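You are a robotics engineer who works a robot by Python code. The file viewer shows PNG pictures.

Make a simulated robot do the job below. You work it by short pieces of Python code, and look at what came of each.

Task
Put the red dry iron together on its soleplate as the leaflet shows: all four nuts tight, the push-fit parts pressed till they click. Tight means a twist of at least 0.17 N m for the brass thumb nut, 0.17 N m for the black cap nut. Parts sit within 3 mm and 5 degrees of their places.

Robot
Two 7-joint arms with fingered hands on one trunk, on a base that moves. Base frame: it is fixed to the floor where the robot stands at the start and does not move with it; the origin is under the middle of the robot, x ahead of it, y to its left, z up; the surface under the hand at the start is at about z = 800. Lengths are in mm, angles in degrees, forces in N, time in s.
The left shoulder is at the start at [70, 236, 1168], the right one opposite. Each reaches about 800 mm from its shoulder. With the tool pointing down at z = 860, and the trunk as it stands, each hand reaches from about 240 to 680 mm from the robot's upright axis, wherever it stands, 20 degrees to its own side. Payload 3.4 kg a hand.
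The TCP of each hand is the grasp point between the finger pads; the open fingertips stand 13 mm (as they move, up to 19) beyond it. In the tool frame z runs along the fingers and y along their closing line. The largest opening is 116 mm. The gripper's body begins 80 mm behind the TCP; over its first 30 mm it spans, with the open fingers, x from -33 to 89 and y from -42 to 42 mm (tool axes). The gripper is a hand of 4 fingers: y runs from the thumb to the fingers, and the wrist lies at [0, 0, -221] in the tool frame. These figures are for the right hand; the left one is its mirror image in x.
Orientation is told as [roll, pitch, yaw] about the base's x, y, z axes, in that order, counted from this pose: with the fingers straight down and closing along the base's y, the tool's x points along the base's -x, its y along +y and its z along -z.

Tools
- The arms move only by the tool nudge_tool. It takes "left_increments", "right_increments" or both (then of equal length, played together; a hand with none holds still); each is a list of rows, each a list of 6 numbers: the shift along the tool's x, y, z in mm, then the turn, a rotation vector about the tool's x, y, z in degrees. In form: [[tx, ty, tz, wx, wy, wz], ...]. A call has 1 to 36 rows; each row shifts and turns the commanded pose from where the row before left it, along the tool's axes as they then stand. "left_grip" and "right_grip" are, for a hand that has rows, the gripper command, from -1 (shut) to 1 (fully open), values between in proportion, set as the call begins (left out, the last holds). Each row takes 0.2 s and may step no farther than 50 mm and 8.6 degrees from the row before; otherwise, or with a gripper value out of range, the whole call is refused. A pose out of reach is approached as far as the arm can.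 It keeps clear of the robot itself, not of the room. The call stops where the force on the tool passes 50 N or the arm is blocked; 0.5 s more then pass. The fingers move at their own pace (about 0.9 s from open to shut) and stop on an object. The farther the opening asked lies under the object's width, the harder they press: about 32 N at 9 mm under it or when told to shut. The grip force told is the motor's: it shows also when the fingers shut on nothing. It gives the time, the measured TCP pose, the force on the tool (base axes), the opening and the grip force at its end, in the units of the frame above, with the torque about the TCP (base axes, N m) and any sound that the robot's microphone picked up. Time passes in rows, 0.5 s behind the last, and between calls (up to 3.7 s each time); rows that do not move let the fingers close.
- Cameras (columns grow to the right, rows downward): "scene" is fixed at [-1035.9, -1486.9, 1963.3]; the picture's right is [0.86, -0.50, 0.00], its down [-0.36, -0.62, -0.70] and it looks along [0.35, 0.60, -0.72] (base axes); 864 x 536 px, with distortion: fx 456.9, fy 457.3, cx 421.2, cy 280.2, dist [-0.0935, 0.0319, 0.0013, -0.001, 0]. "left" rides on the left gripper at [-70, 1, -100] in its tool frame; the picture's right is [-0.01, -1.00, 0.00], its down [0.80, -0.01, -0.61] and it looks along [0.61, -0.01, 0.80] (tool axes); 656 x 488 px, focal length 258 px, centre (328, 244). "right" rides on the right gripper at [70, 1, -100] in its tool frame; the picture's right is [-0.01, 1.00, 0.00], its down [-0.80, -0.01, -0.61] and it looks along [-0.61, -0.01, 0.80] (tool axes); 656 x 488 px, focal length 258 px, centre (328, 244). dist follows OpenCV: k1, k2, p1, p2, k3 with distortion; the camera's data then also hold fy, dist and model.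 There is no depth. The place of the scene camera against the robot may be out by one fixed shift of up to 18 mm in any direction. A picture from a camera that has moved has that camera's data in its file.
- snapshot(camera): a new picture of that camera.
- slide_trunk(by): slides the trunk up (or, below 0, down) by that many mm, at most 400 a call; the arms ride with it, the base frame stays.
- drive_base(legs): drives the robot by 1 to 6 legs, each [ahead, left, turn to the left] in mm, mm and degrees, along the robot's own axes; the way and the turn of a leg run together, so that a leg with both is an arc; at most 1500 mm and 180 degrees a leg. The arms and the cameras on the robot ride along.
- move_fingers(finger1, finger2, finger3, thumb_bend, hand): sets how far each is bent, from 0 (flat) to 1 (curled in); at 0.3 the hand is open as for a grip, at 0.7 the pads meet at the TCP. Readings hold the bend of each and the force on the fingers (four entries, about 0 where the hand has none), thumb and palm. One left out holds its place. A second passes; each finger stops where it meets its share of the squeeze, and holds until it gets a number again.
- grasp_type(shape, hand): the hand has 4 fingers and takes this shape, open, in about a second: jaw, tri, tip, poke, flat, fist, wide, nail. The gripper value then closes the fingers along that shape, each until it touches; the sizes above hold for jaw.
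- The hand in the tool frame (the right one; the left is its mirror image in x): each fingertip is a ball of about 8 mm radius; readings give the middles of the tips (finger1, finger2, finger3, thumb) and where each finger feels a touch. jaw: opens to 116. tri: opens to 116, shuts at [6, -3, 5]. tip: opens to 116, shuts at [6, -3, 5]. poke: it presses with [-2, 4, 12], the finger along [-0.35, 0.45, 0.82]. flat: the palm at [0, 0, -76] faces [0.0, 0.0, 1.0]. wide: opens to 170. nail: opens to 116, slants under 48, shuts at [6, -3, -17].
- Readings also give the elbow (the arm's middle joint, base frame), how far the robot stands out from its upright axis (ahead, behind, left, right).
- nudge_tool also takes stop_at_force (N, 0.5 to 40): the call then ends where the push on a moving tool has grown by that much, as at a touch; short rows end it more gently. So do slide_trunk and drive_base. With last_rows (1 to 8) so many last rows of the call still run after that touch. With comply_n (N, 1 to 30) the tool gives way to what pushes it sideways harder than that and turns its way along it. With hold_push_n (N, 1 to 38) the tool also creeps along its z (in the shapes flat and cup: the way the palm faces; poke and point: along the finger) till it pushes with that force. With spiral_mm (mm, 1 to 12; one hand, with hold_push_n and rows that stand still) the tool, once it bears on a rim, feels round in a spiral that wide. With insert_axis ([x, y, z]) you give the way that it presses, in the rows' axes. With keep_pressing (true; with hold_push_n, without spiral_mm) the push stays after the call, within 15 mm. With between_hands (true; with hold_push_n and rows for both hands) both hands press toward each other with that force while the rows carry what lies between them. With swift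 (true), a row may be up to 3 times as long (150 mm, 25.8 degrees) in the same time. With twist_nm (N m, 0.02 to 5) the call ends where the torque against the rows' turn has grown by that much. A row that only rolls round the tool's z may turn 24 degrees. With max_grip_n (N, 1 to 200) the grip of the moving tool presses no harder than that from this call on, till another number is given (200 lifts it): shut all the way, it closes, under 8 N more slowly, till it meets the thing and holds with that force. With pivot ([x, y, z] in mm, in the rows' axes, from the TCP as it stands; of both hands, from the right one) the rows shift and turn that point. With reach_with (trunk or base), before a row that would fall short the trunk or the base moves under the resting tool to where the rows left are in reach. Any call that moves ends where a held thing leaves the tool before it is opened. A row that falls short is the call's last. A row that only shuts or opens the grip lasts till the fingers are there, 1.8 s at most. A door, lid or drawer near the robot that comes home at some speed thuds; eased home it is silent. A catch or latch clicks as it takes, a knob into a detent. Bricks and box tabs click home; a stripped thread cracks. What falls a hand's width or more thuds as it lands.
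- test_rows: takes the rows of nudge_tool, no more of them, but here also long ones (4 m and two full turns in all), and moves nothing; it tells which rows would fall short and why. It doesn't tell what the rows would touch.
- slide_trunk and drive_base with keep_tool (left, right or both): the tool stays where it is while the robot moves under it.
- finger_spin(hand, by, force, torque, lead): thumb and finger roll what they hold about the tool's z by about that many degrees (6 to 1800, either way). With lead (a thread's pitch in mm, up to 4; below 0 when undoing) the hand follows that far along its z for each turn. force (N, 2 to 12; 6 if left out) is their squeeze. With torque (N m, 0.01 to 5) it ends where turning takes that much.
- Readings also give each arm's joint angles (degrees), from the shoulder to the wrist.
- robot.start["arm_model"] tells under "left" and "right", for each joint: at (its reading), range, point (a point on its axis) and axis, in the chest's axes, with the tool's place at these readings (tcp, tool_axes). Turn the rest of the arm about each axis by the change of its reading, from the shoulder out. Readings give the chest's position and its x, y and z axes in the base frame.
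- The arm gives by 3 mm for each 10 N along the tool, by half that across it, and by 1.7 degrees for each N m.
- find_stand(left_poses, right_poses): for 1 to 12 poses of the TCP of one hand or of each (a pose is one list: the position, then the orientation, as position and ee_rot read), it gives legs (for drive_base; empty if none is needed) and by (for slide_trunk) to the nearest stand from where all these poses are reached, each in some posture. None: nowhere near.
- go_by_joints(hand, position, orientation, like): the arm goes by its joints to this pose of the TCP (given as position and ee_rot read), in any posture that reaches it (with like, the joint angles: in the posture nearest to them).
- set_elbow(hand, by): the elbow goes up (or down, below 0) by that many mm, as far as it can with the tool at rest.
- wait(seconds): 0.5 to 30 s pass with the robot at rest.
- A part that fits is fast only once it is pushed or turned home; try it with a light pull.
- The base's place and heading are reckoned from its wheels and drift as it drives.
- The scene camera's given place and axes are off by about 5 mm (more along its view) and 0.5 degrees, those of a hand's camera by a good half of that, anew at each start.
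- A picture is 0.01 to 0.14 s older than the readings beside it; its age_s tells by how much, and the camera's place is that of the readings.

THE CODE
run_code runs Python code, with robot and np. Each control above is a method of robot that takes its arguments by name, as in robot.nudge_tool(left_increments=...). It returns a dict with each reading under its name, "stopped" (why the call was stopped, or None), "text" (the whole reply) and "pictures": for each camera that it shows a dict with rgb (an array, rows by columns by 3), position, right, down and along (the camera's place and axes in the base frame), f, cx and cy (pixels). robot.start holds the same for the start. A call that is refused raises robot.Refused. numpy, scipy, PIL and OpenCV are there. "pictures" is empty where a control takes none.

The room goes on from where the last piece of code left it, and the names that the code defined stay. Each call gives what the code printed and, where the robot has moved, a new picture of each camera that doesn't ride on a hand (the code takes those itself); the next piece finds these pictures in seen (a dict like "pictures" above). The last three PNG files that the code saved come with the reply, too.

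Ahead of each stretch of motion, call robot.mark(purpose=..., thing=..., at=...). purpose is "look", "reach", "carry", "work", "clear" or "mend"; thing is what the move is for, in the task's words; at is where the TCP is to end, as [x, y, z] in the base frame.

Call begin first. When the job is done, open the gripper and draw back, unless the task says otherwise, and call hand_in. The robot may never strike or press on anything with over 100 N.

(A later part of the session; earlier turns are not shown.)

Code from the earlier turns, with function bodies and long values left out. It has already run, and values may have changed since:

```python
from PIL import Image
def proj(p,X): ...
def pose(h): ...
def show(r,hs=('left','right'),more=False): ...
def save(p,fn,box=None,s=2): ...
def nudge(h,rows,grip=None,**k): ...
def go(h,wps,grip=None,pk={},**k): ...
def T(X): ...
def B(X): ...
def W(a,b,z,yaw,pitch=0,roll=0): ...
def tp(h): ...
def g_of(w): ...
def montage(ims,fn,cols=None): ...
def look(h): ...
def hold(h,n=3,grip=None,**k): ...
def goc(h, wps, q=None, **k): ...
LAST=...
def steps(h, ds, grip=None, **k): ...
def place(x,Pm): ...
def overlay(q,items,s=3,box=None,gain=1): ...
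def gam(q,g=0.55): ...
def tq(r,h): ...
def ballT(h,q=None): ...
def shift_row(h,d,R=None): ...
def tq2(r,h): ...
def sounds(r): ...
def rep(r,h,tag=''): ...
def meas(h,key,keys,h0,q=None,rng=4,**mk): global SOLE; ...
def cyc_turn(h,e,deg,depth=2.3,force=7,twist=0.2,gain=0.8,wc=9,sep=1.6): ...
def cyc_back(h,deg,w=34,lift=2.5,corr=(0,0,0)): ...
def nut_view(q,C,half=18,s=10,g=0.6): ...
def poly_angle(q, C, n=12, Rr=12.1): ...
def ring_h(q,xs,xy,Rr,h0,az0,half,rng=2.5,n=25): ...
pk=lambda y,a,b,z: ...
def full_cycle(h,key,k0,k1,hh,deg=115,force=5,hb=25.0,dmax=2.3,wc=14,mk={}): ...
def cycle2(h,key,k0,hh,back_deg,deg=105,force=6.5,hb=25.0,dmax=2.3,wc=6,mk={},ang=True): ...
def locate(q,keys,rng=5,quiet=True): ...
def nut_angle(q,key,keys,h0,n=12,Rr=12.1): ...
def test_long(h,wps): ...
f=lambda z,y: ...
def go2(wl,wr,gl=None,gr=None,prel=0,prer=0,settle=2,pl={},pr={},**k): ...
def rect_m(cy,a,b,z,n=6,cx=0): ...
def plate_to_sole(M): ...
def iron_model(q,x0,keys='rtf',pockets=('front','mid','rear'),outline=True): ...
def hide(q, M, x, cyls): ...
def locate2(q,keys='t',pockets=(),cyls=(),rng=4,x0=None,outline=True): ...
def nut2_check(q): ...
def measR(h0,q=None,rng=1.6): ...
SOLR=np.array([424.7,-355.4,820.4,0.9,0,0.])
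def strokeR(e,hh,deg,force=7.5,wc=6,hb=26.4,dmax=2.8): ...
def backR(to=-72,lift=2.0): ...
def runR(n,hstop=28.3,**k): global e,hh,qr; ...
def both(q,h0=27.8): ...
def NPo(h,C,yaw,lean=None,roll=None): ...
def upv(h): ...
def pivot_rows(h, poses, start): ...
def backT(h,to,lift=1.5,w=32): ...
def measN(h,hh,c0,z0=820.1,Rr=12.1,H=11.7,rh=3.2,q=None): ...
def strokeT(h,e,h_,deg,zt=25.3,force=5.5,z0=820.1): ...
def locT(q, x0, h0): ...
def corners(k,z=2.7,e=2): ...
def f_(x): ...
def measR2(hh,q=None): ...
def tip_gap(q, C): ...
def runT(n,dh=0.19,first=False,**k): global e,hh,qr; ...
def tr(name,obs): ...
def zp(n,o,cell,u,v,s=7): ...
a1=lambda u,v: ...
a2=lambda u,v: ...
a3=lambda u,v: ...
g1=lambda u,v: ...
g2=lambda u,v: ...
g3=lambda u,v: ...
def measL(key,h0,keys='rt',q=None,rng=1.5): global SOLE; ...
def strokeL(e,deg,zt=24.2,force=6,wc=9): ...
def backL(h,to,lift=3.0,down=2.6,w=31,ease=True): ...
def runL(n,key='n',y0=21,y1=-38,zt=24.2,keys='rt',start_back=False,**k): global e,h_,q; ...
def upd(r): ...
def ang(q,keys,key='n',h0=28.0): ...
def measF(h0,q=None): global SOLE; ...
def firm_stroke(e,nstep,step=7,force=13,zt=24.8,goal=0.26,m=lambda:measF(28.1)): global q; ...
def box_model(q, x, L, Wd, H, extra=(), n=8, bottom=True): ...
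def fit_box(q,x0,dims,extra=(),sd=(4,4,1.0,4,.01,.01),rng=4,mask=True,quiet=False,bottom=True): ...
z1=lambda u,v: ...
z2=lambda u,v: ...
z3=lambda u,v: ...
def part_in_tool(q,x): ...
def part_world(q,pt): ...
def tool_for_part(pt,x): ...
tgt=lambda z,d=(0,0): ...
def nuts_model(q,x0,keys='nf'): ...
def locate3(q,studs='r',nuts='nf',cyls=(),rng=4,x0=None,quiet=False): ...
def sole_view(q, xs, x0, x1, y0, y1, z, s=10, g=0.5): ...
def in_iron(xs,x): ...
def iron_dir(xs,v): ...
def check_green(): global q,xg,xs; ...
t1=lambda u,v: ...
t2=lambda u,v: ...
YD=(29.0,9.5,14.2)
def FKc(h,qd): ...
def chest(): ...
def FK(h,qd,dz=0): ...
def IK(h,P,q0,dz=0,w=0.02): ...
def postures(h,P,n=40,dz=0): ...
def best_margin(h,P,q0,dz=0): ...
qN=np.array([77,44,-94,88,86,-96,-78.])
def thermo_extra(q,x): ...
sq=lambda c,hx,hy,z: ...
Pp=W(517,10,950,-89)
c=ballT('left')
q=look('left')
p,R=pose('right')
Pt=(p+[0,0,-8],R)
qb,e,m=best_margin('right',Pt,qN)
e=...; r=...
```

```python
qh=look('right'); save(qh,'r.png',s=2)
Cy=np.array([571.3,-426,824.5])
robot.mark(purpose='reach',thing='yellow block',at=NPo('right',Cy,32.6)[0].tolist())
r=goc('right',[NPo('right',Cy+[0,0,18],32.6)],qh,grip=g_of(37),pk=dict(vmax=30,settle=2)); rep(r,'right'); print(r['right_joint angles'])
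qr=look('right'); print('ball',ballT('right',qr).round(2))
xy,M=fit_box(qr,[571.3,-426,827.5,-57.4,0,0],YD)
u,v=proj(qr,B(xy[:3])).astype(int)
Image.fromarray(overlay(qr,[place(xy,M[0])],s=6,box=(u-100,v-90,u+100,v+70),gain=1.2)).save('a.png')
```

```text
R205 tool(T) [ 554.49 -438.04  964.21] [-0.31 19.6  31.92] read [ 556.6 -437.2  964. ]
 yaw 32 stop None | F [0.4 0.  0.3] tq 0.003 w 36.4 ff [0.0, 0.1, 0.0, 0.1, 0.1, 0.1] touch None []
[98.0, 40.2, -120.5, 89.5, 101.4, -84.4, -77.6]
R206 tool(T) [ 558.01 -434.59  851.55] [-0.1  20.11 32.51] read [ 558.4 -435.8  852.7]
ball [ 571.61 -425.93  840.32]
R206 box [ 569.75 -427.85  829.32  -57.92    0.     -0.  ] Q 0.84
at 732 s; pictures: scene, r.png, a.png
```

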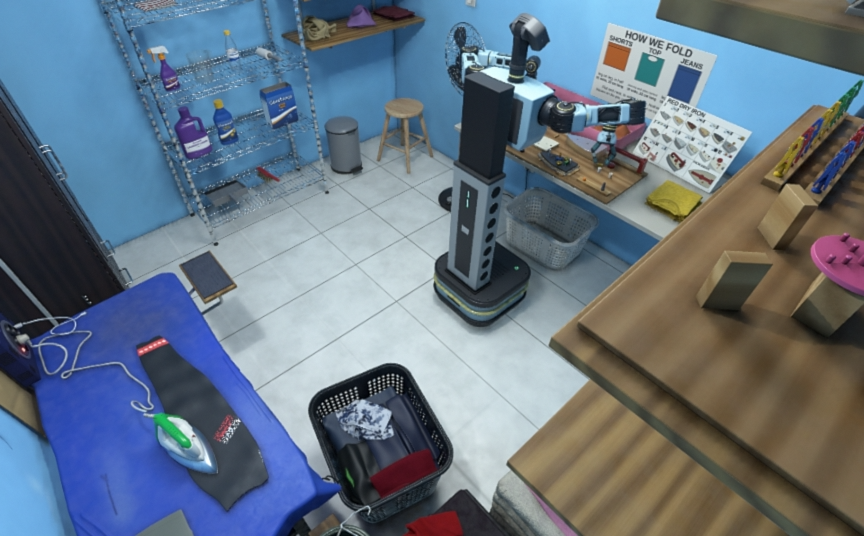

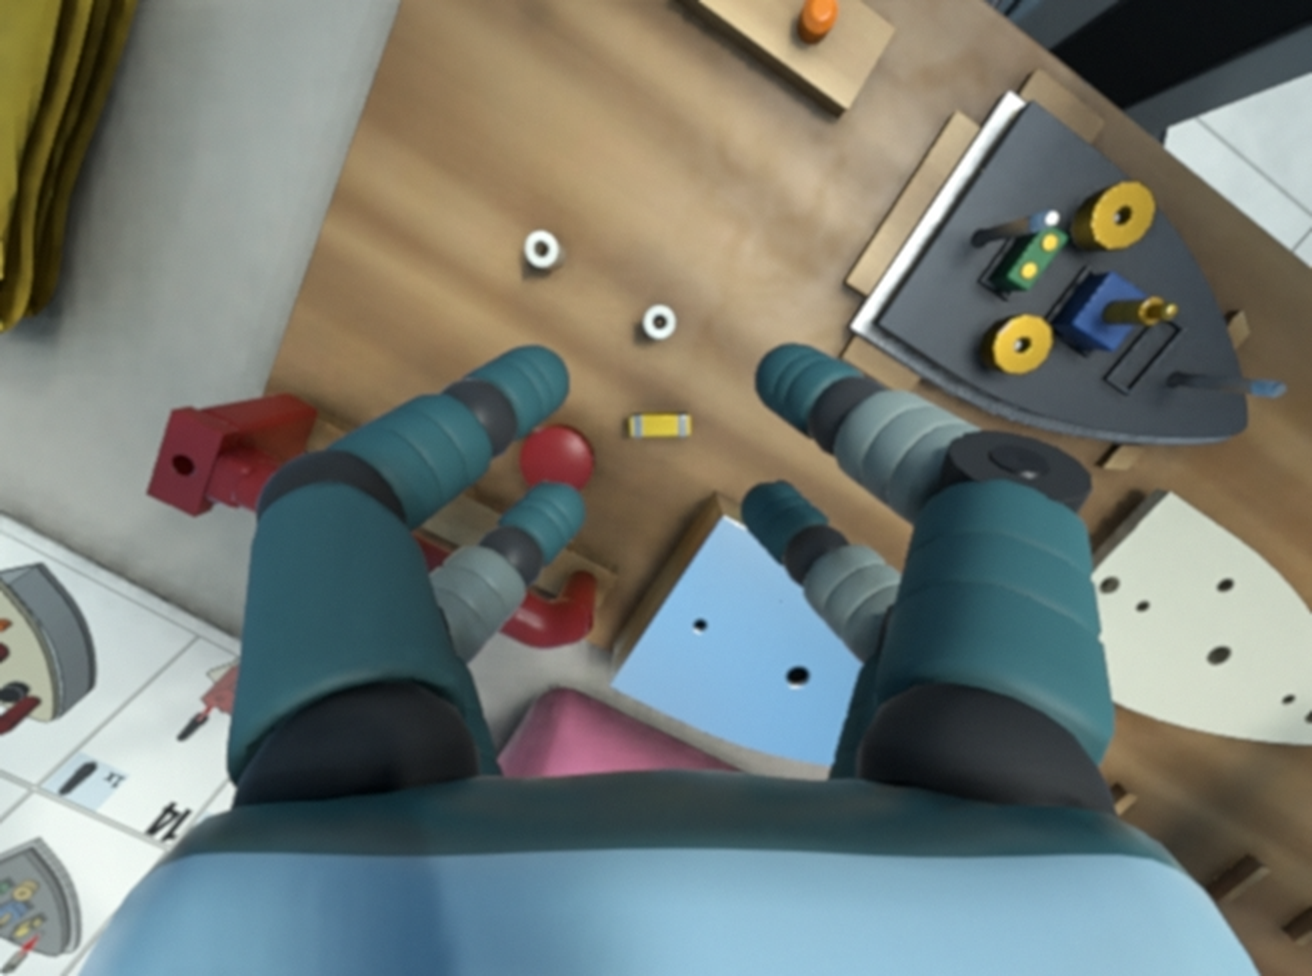

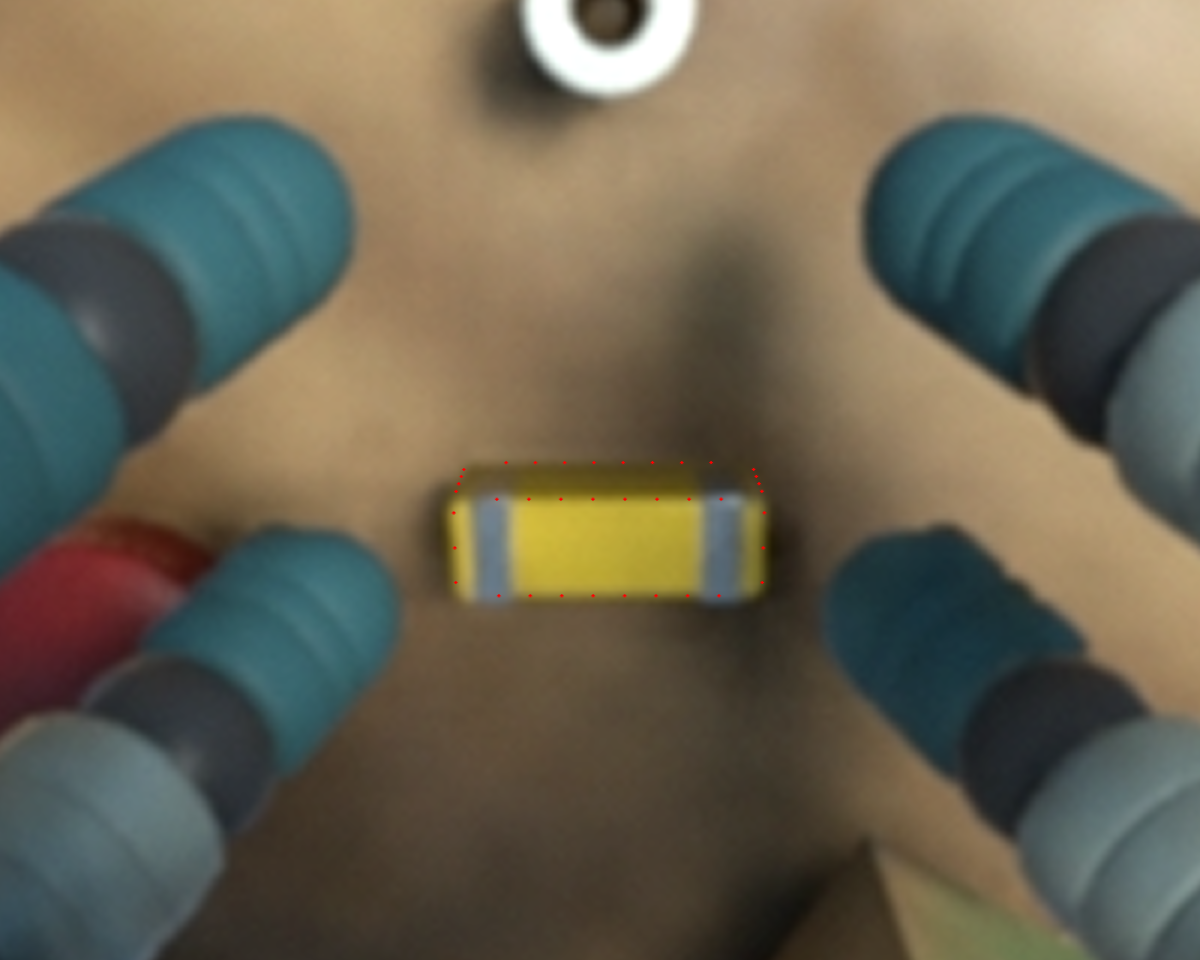

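```python
YD=(30,10,14.2)
xy,M=fit_box(qr,[570.3,-427.3,827.5,-57.7,0,0],YD,sd=(4,4,0.3,4,.01,.01))
xy2,_=fit_box(qh,[570.3,-427.3,827.5,-57.7,0,0],YD,sd=(4,4,0.3,4,.01,.01))
Cy=np.r_[xy[:2],824.3]; yw=xy[3]+90
r=goc('right',[NPo('right',Cy+[0,0,9],yw),NPo('right',Cy,yw)],qr,pk=dict(vmax=6,blend=2,settle=2),stop_at_force=3); rep(r,'right')
qr=look('right'); print('ball',ballT('right',qr).round(2))
xy,M=fit_box(qr,xy,YD,sd=(4,4,0.3,4,.01,.01),rng=2)
u,v=proj(qr,B(xy[:3])).astype(int)
Image.fromarray(overlay(qr,[place(xy,M[0])],s=6,box=(u-100,v-110,u+100,v+50),gain=1.2)).save('a.png')
```

```text
R206 box [ 570.42 -427.5   827.12  -57.66    0.     -0.  ] Q 0.87
R205 box [ 569.9  -430.08  827.47  -57.11    0.     -0.  ] Q 0.68
 yaw 32 stop None | F [-0.3 -0.6 -0.1] tq 0.005 w 36.4 ff [0.0, 0.0, 0.1, 0.0, 0.0, 0.0] touch None []
R207 tool(T) [ 556.4  -435.22  835.45] [-0.15 19.97 32.48] read [ 557.6 -436.5  836.9]
ball [ 570.03 -426.55  824.27]
R207 box [ 570.1  -427.47  826.71  -57.38    0.     -0.  ] Q 0.87
at 734 s; pictures: scene, a.png
```

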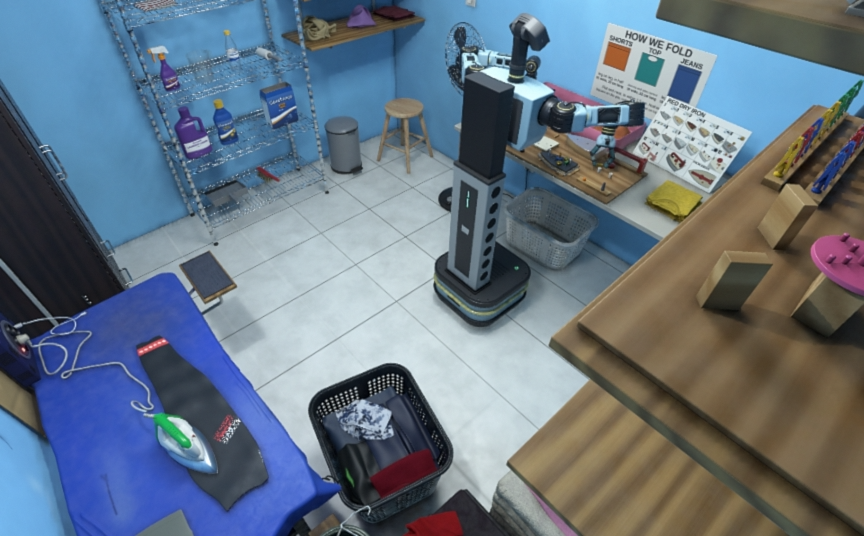

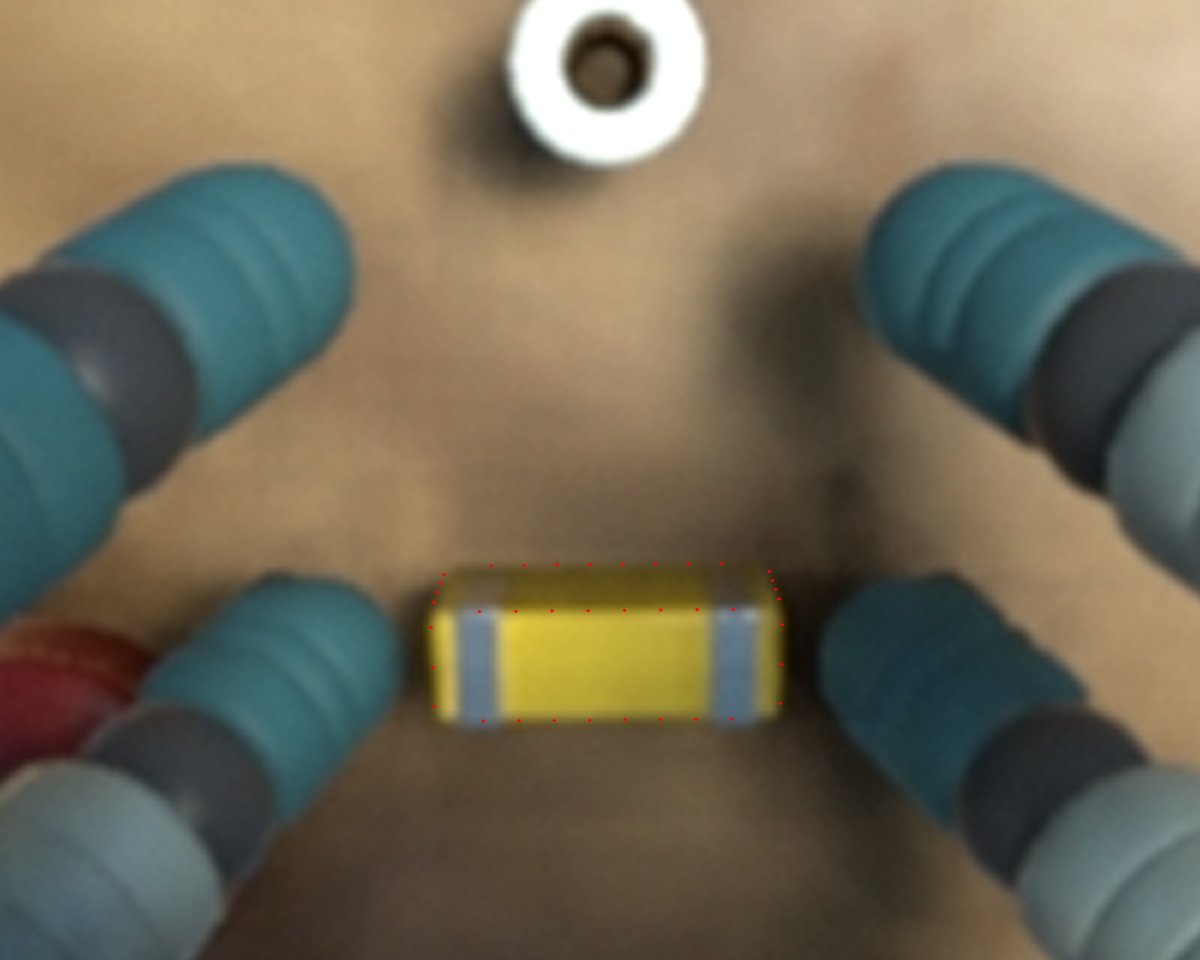

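```python
r=nudge('right',[shift_row('right',[0.1,-0.7,-0.9])]+[[0]*6]*5,g_of(19),max_grip_n=7); rep(r,'right','pinch'); print(r['right_fingertips'])
qr=look('right'); print('ball',ballT('right',qr).round(2))
xy,M=fit_box(qr,xy,YD,sd=(4,4,0.3,4,1,1),rng=2); ptY=part_in_tool(qr,xy); print(ptY[0].round(2))
u,v=proj(qr,B(xy[:3])).astype(int)
Image.fromarray(overlay(qr,[place(xy,M[0])],s=6,box=(u-100,v-110,u+100,v+50),gain=1.2)).save('a.png')
print(SOLR); xr,_=locate3(qh,studs='r',nuts='nf',x0=SOLR)
```

```text
pinch yaw 32 stop None | F [-0.2 -0.8  0.8] tq -0.002 w 22.1 ff [0.1, 6.4, 6.2, 0.0, 0.0, 0.0] touch [None, [-19.4, 15.8, 3.5], [-18.4, -14.5, 4.5], None] []
[[18.9, 9.3, 0.8], [-18.7, 20.7, 3.9], [-19.2, -19.9, 5.0], [18.6, -12.9, 2.1]]
R208 tool(T) [ 556.86 -437.09  836.1 ] [-0.06 20.05 32.55] read [ 558.2 -437.2  835.8]
ball [ 570.46 -428.41  824.89]
R208 box [ 570.49 -427.85  826.71  -57.59    0.01   -0.4 ] Q 0.93
[-18.68   0.46   3.18]
[ 424.7 -355.4  820.4    0.9    0.     0. ]
R205 iron [ 426.19 -355.59  820.05    1.03] Q 0.89
at 735 s; pictures: scene, a.png
```

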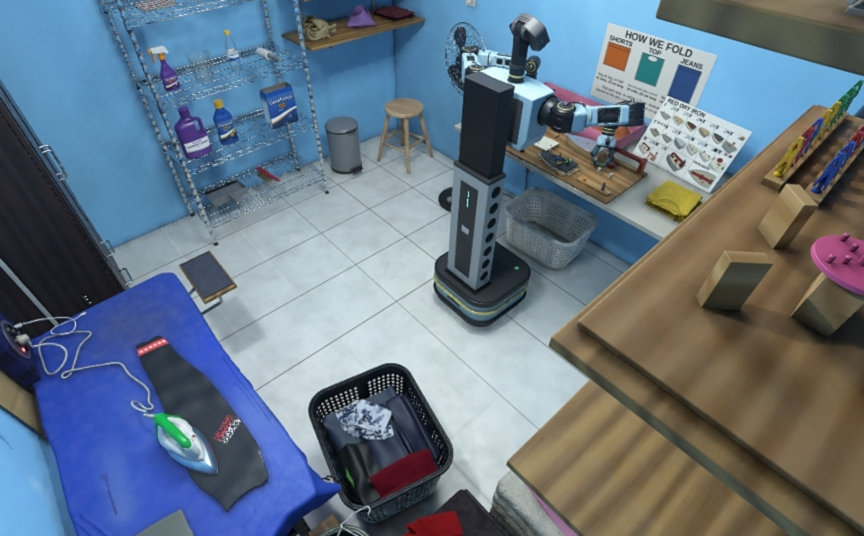

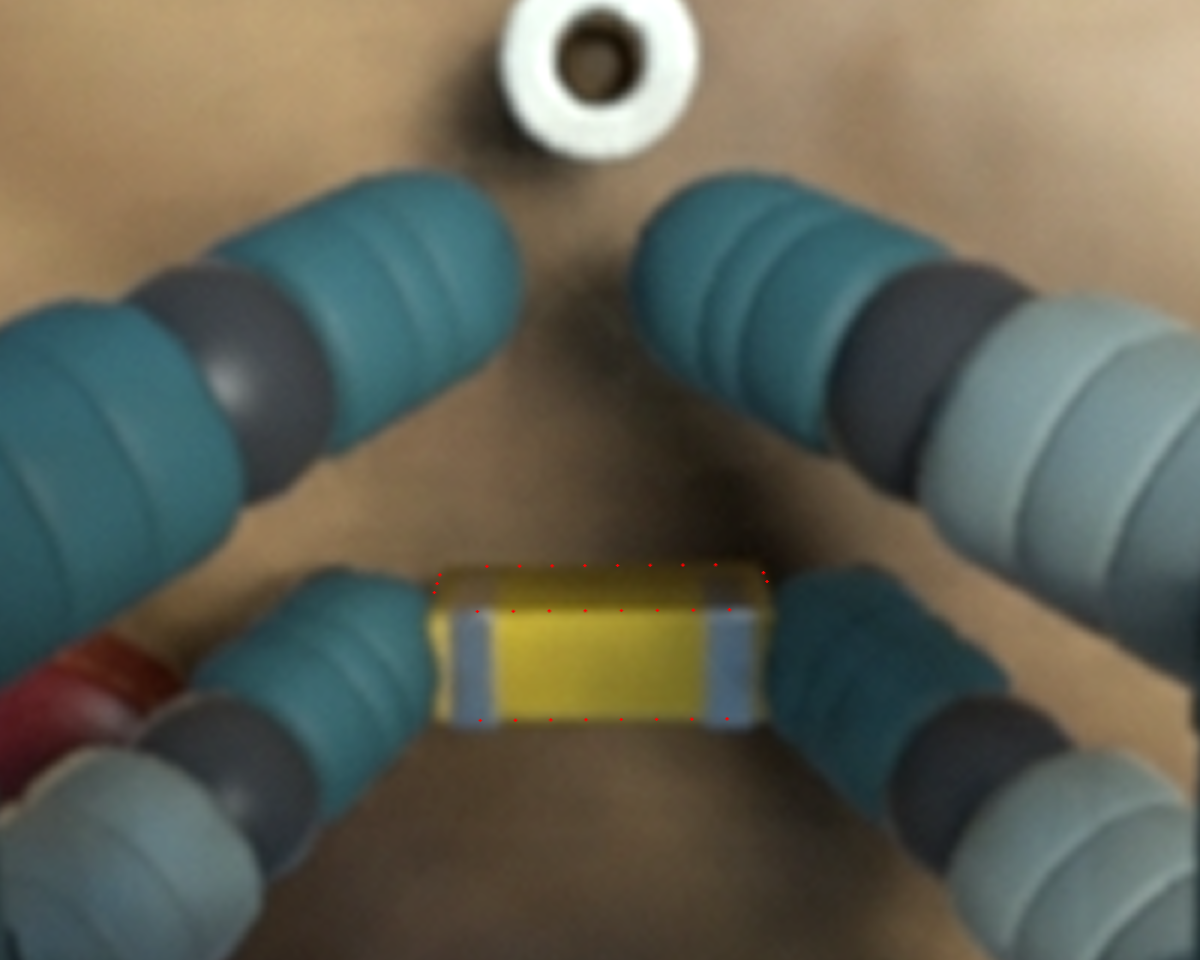

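```python
r=nudge('right',[[0]*6,shift_row('right',[0,0.3,-1.3]),shift_row('right',[0,0.2,-1.3]),[0]*6],max_grip_n=1); rep(r,'right','slide')
r=hold('right',3,max_grip_n=7); rep(r,'right','pinch'); print(r['right_fingertips'])
qr=look('right'); print('ball',ballT('right',qr).round(2))
xy,M=fit_box(qr,xy,YD,sd=(4,4,0.5,4,1,1),rng=2); ptY=part_in_tool(qr,xy); print(ptY[0].round(2))
u,v=proj(qr,B(xy[:3])).astype(int)
Image.fromarray(overlay(qr,[place(xy,M[0])],s=6,box=(u-100,v-110,u+100,v+50),gain=1.2)).save('a.png')
```

```text
slide yaw 32 stop None | F [ 0.3 -0.8  2.1] tq 0.013 w 25.8 ff [0.0, 1.2, 1.5, 0.1, 0.0, 0.0] touch [None, [-20.1, 15.1, 4.0], [-19.2, -14.6, 4.7], None] []
pinch yaw 32 stop None | F [-0.1 -0.1  0.7] tq -0.010 w 22.8 ff [0.0, 6.3, 6.3, 0.0, 0.0, 0.1] touch [None, [-19.2, 14.3, 4.7], [-18.7, -14.1, 4.2], None] []
[[19.3, 10.4, 1.0], [-18.9, 20.9, 4.1], [-18.7, -20.2, 4.2], [19.4, -13.4, 2.4]]
R209 tool(T) [ 557.5  -435.26  832.66] [-0.14 20.   32.43] read [ 558.3 -436.   834.1]
ball [ 571.14 -426.61  821.46]
R209 box [ 570.92 -427.06  826.41  -56.53    0.47    1.07] Q 0.90
[-16.91  -0.27   0.49]
at 737 s; pictures: scene, a.png
```

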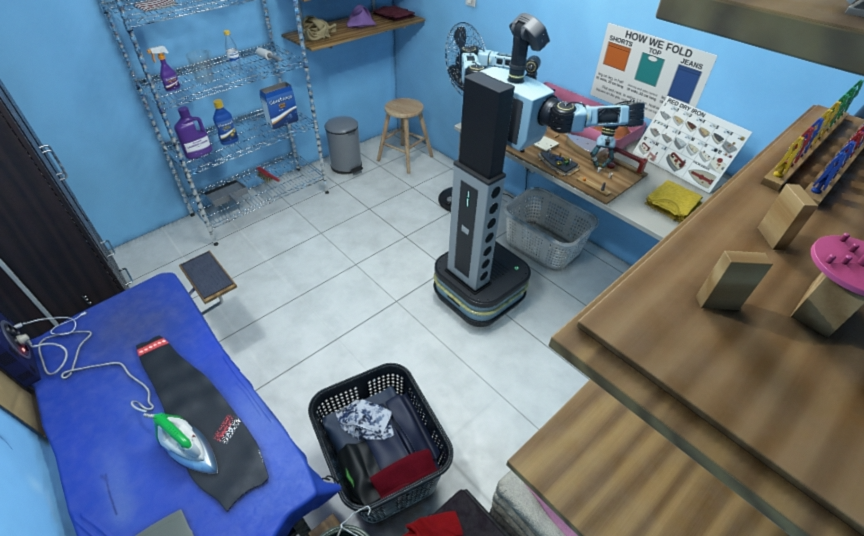

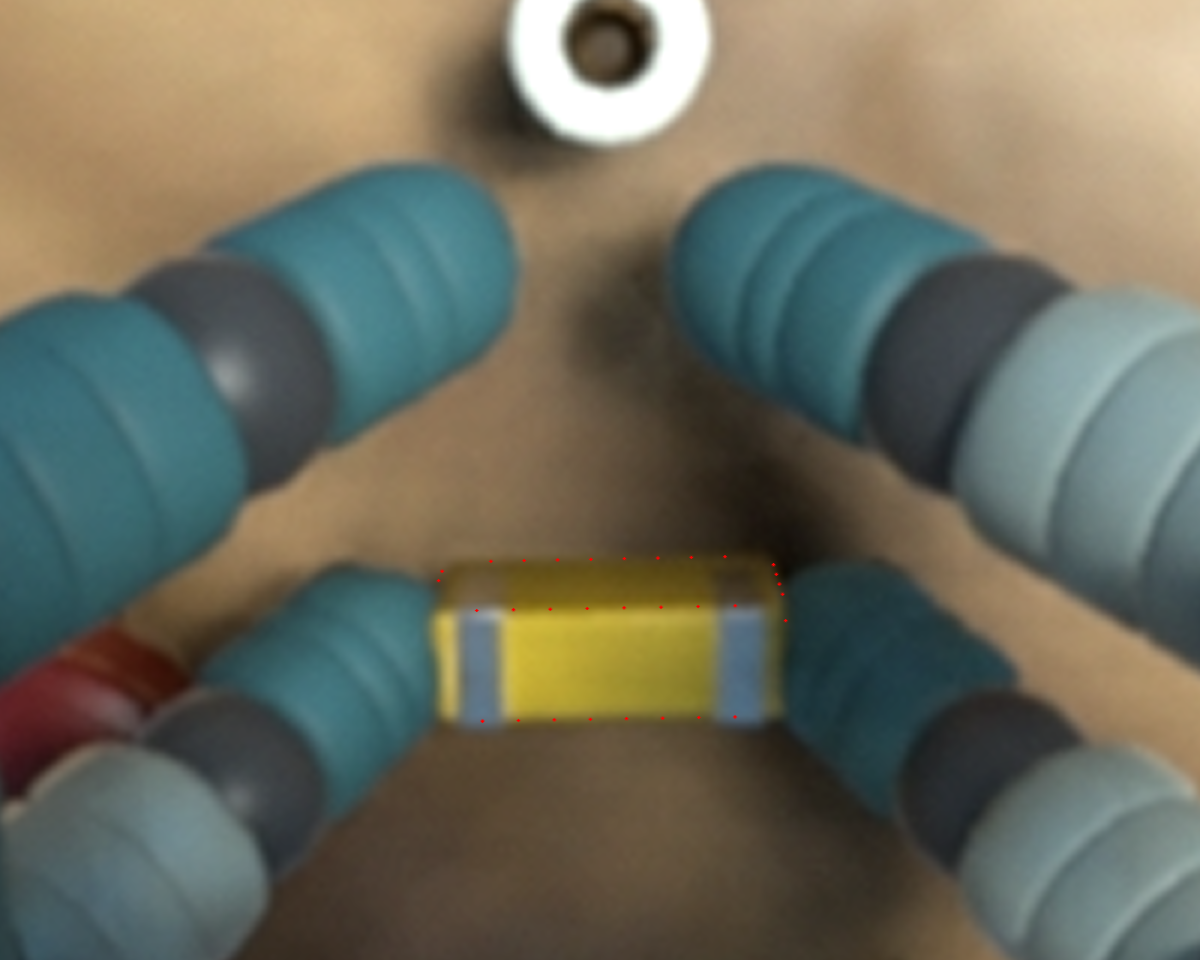

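```python
SOLR=np.array([426.2,-355.4,820.3,1.0,0,0])
PF=T(place(SOLR,[0.9,95.0,16.])); yw=-90.1
robot.mark(purpose='carry',thing='yellow block',at=NPo('right',PF+[0,0,10],yw)[0].tolist())
wps=[NPo('right',[570,-426,880],30),NPo('right',[520,-370,920],-15),NPo('right',[440,-275,922],-80),NPo('right',[PF[0],PF[1],910],yw)]
test_long('right',wps+[NPo('right',PF+[0,0,10],yw)])
r=goc('right',wps+[NPo('right',np.r_[PF[:2],884],yw)],qr,pk=dict(vmax=30,blend=18,settle=2)); rep(r,'right','hover'); print(r['right_joint angles'])
qr=look('right'); save(qr,'r.png',s=2)
xs,Ms=locate3(qr,studs='t',nuts='nf',x0=SOLR)
xh,M=fit_box(qr,part_world(qr,ptY),YD,sd=(3,3,0.3,3,1.5,1.5),rng=2); print('top in iron',in_iron(xs,xh).round(2),'bottom',in_iron(xs,T(place(xh,[0,0,-14.2]))).round(2))
```

```text
every row is in reach
right fingertips at the last pose, as now bent (base frame): [[468.0, -149.0, 863.0], [484.0, -181.0, 847.0], [444.0, -188.0, 847.0], [445.0, -153.0, 862.0]]
hover yaw -90 stop None | F [-0.  -0.6  0.5] tq -0.010 w 22.2 ff [0.0, 5.7, 5.7, 0.1, 0.1, 0.1] touch [None, [-19.3, 14.8, 4.1], [-18.8, -14.0, 3.8], None] []
[113.0, 45.3, -126.1, 136.7, 89.1, -45.1, 86.0]
R210 tool(T) [ 426.86 -245.88  896.57] [ -0.4   20.14 -90.13] read [ 427.3 -245.3  896.1]
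R210 iron [ 427.03 -356.01  820.82    0.68] Q 0.69
R210 box [ 426.47 -261.93  890.37 -178.75    3.45   -1.31] Q 0.90
top in iron [ 0.55 94.08 69.54] bottom [ 0.89 94.93 55.37]
at 742 s; pictures: scene, r.png
```

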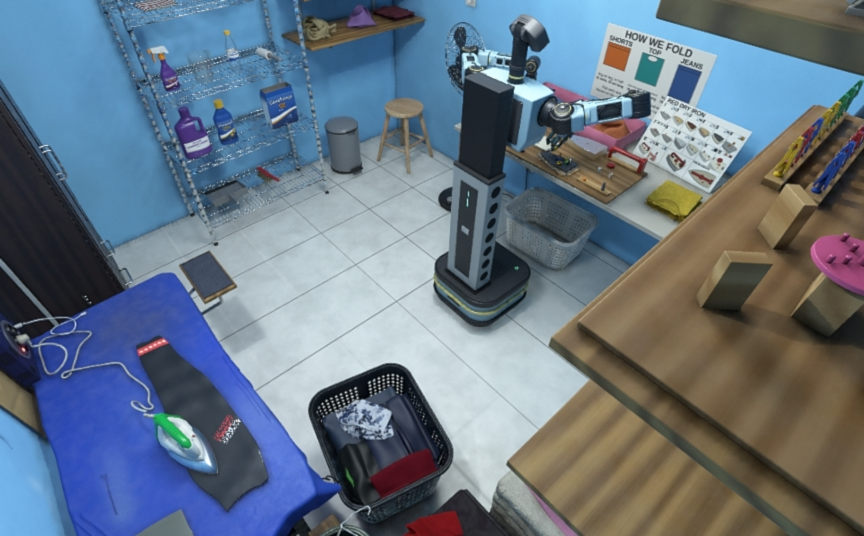

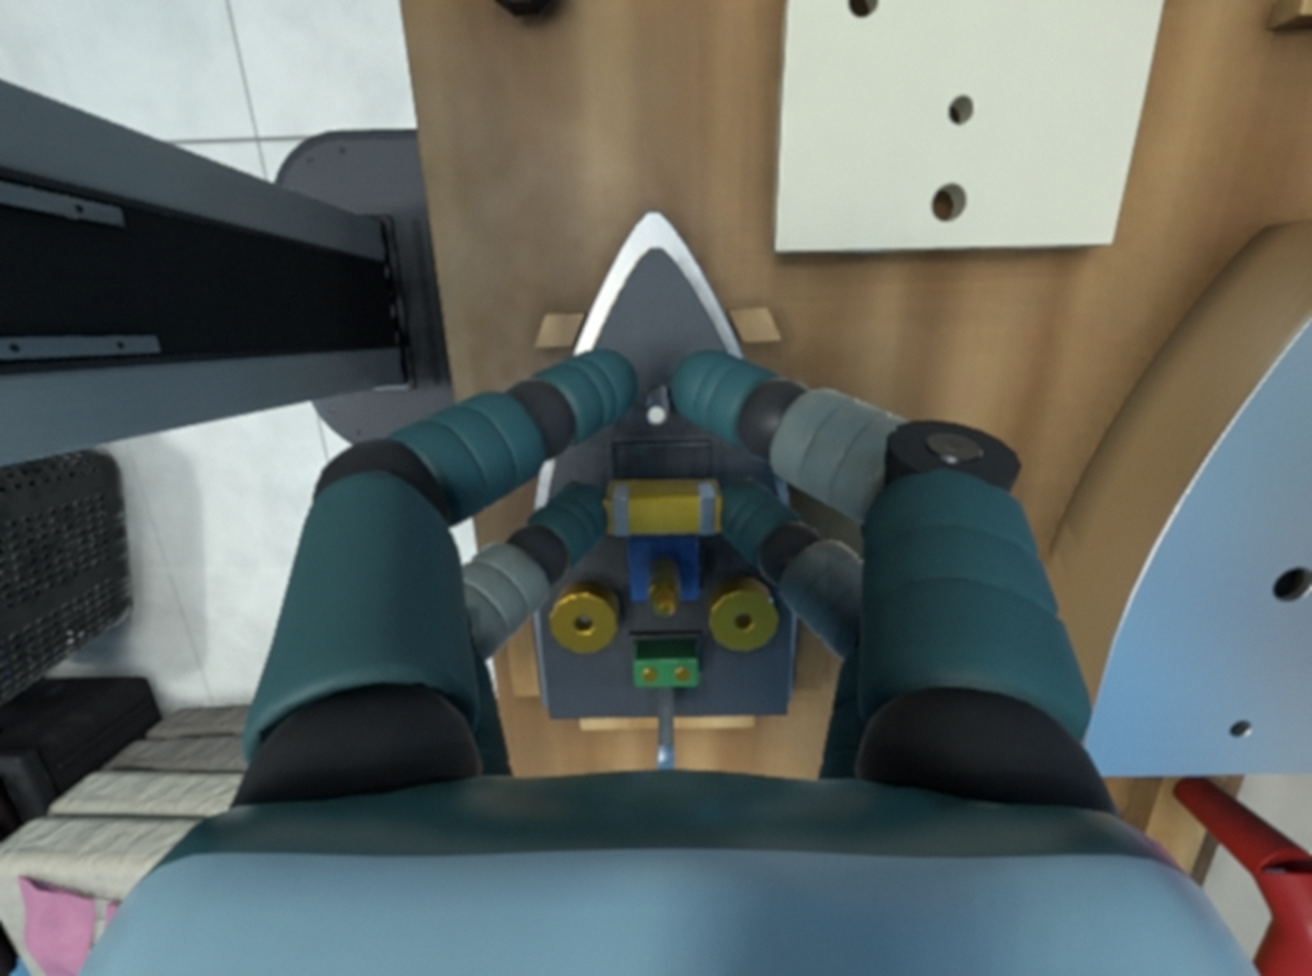

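```python
ptY=part_in_tool(qr,xh)
r=steps('right',[[0,0,-5],[0,0,-8],[0,0,-8],[0,0,-7],[0,0,-4],[0,0,0],[0,0,0]],stop_at_force=3); rep(r,'right')
qr=look('right'); xs,Ms=locate3(qr,studs='t',nuts='nf',x0=np.r_[xs[:2],820.4,1.0,0,0])
xh,M=fit_box(qr,part_world(qr,ptY),YD,sd=(3,3,0.3,3,1.5,1.5),rng=2); print('top in iron',in_iron(xs,xh).round(2),'bottom',in_iron(xs,T(place(xh,[0,0,-14.2]))).round(2))
u,v=proj(qr,B(xh[:3])).astype(int)
Image.fromarray(overlay(qr,[place(xh,M[0]),place(xs,Ms[0]),place(xs,sq([0.9,95],15.7,5.6,17.7))],s=6,box=(u-100,v-90,u+100,v+90),gain=1.7)).save('a.png')
```

```text
yaw -90 stop None | F [ 0.  -0.3  0.2] tq -0.011 w 22.2 ff [0.1, 5.9, 5.8, 0.0, 0.0, 0.1] touch [None, [-18.1, 15.1, 4.3], [-19.2, -15.1, 4.0], None] []
R211 tool(T) [ 426.28 -245.38  865.26] [ -0.33  20.17 -90.09] read [ 426.6 -245.1  865.8]
R211 iron [ 426.67 -356.06  821.47    1.13] Q 0.60
R211 box [ 425.89 -261.35  859.2  -179.31    1.65   -0.67] Q 0.87
top in iron [ 1.09 94.7  37.73] bottom [ 1.26 95.11 23.53]
at 744 s; pictures: scene, a.png
```

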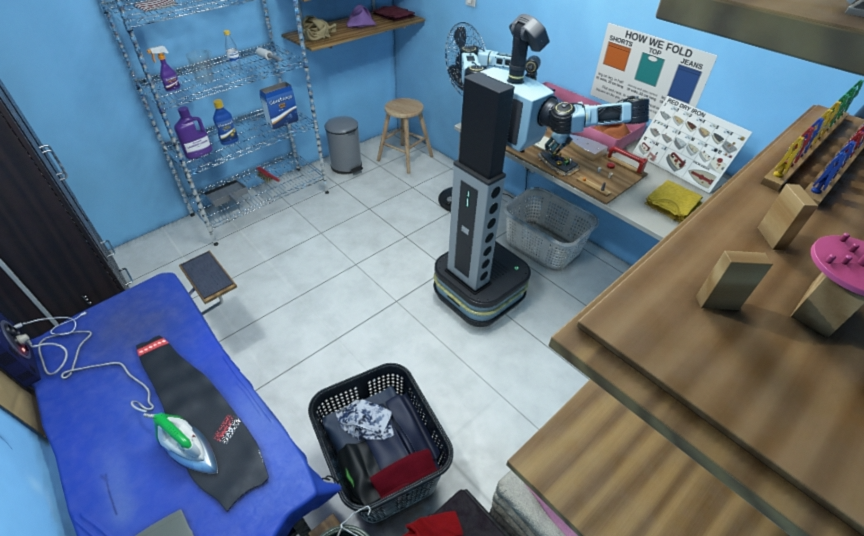

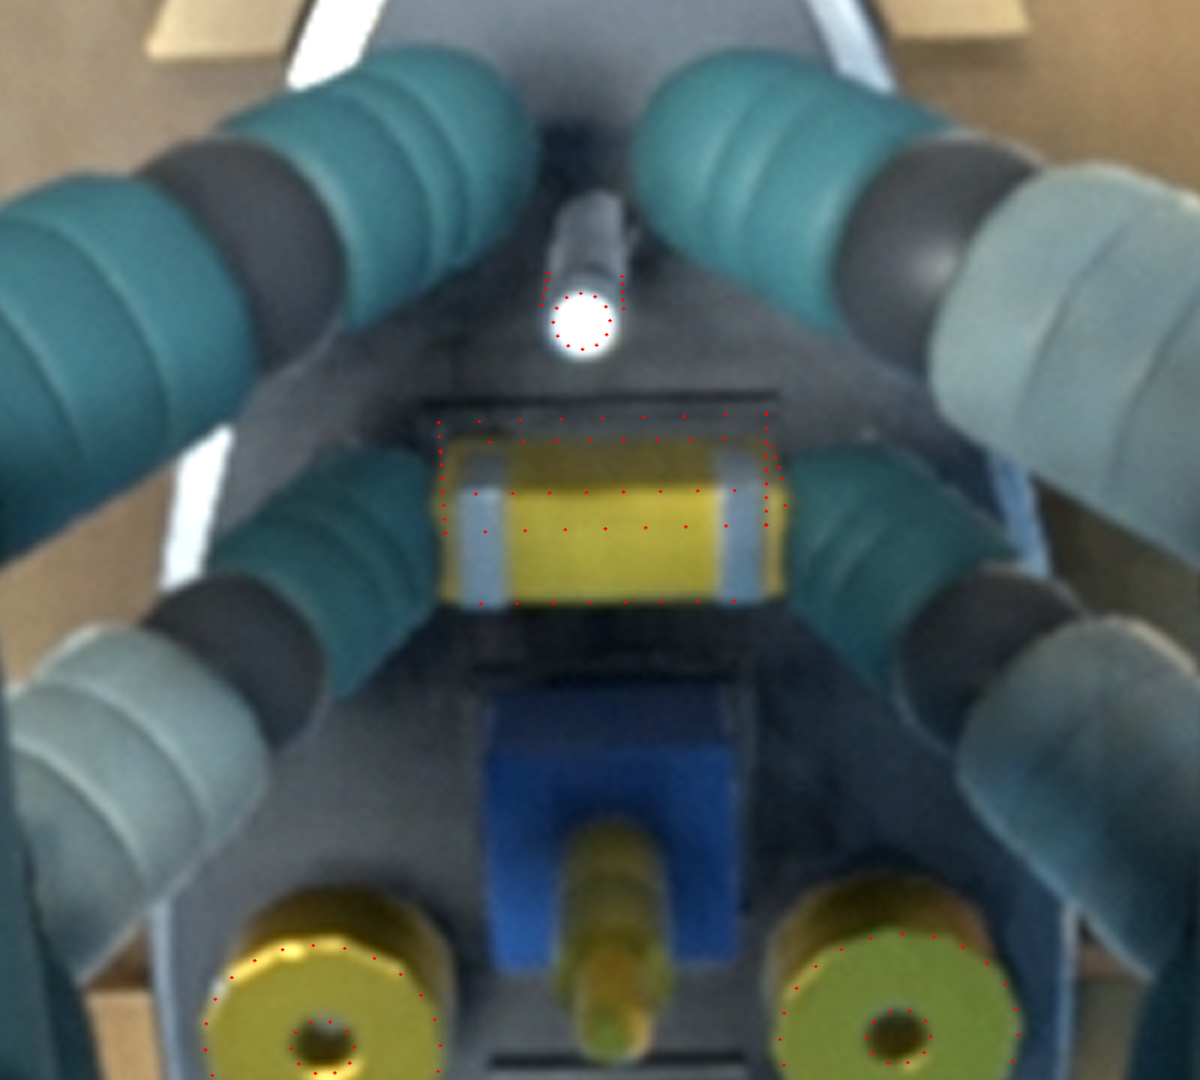

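```python
robot.mark(purpose='work',thing='yellow block',at=(pose('right')[0]+[0,0,-10]).tolist())
ptY=part_in_tool(qr,xh)
r=steps('right',[iron_dir(xs,[-0.45,0,-2.5]),[0,0,-2]]+[[0,0,-1.]]*8,stop_at_force=5); rep(r,'right','press')
qr=look('right'); xs,Ms=locate3(qr,studs='t',nuts='nf',x0=np.r_[xs[:2],820.4,1.0,0,0])
xh,M=fit_box(qr,part_world(qr,ptY),YD,sd=(3,3,0.6,3,1.5,1.5),rng=2); print('top in iron',in_iron(xs,xh).round(2),'bottom',in_iron(xs,T(place(xh,[0,0,-14.2]))).round(2))
u,v=proj(qr,B(xh[:3])).astype(int)
Image.fromarray(overlay(qr,[place(xh,M[0])],s=6,box=(u-100,v-90,u+100,v+90),gain=1.9)).save('a.png')
```

```text
press yaw -90 stop stopped in row 9 (right hand): the force on the tool changed by as much as was asked; the commanded pose now lies on the row's line, as far along as the tool got | F [-0. -2. 11.] tq -0.049 w 17.4 ff [0.1, 5.4, 5.2, 0.0, 0.0, 0.0] touch [None, [-19.1, 16.6, 4.1], [-18.8, -13.8, 4.1], None] []
R212 tool(T) [ 425.4  -246.14  857.68] [ -0.36  20.12 -90.1 ] read [ 425.7 -245.3  856.8]
R212 iron [ 426.04 -356.    821.03    0.85] Q 0.62
R212 box [ 425.04 -261.39  852.4  -179.04    2.58   -0.87] Q 0.92
top in iron [ 0.41 94.61 31.36] bottom [ 0.63 95.24 17.18]
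at 746 s; pictures: scene, a.png
```

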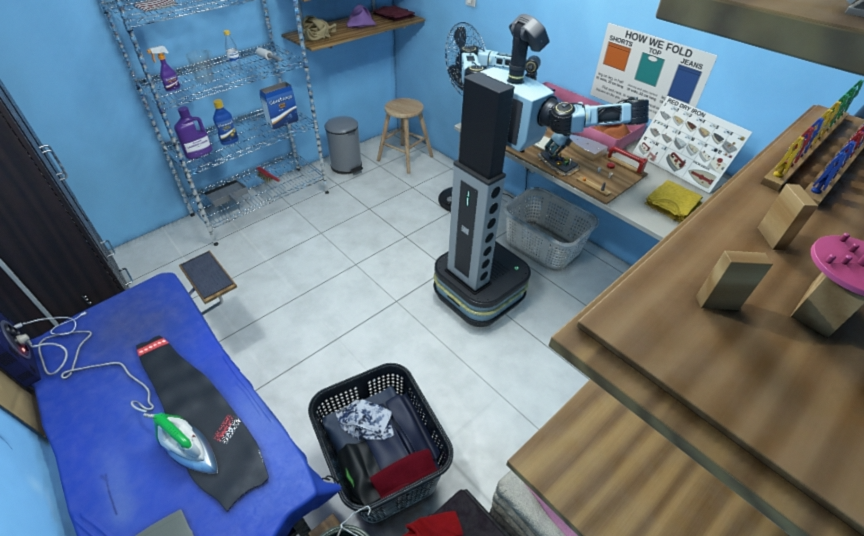

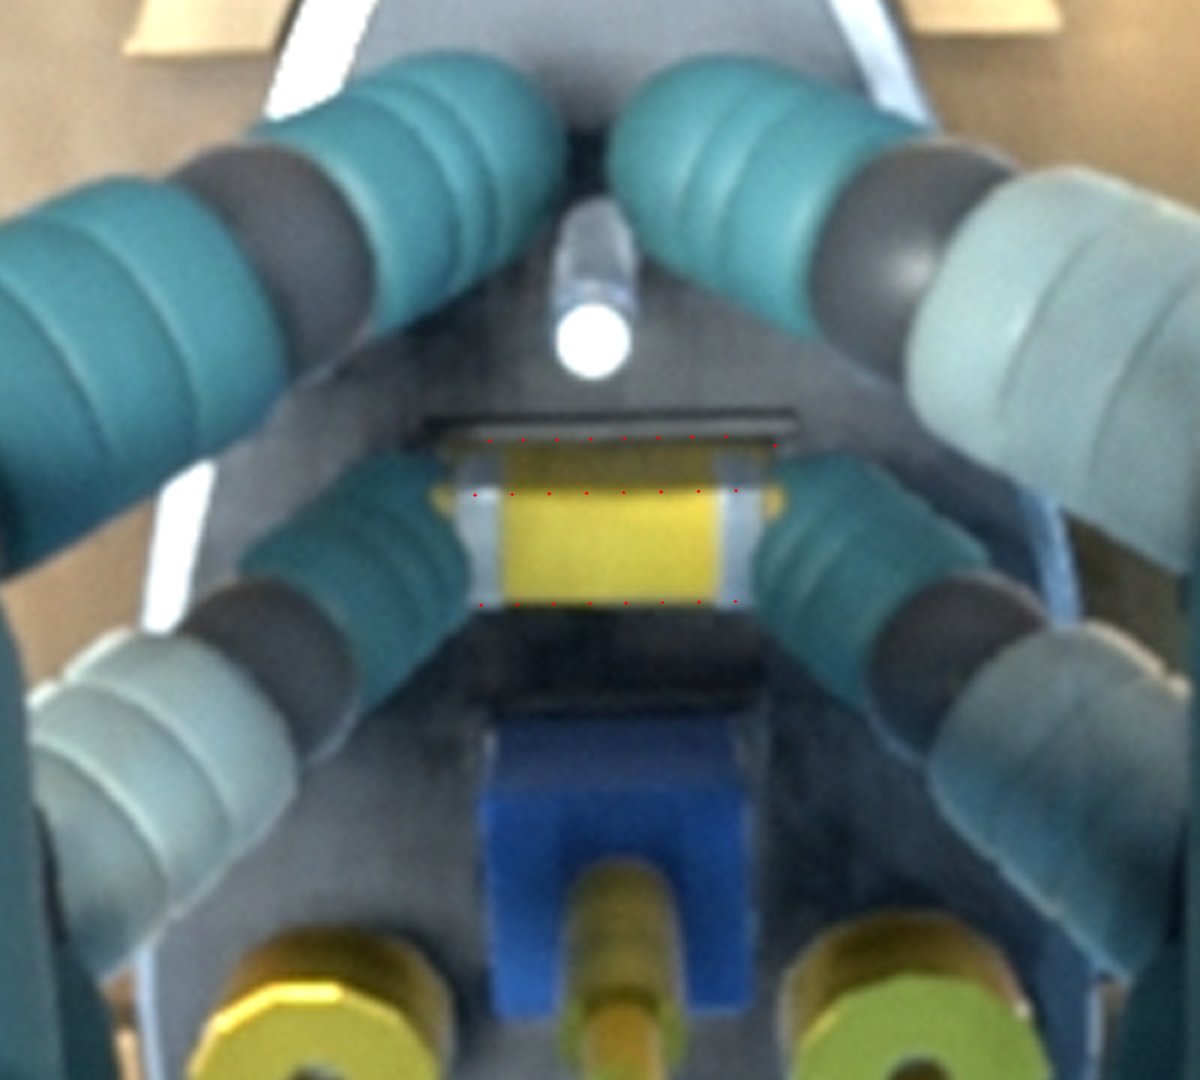

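```python
robot.mark(purpose='mend',thing='yellow block',at=(pose('right')[0]+[0,0,3]).tolist())
qp=qr; xsp=xs; ptY=part_in_tool(qr,xh)
r=steps('right',[[0,-0.2,2],[0,-0.3,2],[0,0,0],[0,0,0],[0,0,0]]); rep(r,'right','ease')
qr=look('right'); xs,Ms=locate3(qr,studs='t',nuts='nf',x0=np.r_[xs[:2],820.4,1.0,0,0])
xh,M=fit_box(qr,part_world(qr,ptY),YD,sd=(3,3,0.6,3,1.5,1.5),rng=2); print('top in iron',in_iron(xs,xh).round(2),'bottom',in_iron(xs,T(place(xh,[0,0,-14.2]))).round(2))
montage([sole_view(qp,xsp,-30,30,65,110,17.7,s=14,g=0.5),sole_view(qr,xs,-30,30,65,110,17.7,s=14,g=0.5)],'b.png')
```

```text
ease yaw -90 stop None | F [-0.4 -0.4 -0.1] tq 0.016 w 18.7 ff [0.0, 1.3, 1.4, 0.0, 0.0, 0.0] touch [None, [-19.1, 15.5, 4.8], [-19.8, -15.6, 4.8], None] []
R213 tool(T) [ 425.69 -246.34  859.91] [ -0.37  20.26 -90.1 ] read [ 425.6 -246.8  860. ]
R213 iron [ 426.98 -355.1   820.21    1.01] Q 0.63
R213 box [ 425.65 -261.09  854.55 -179.05    1.01   -0.71] Q 0.89
top in iron [ 0.33 94.02 34.34] bottom [ 0.51 94.27 20.14]
at 748 s; pictures: scene, b.png
```

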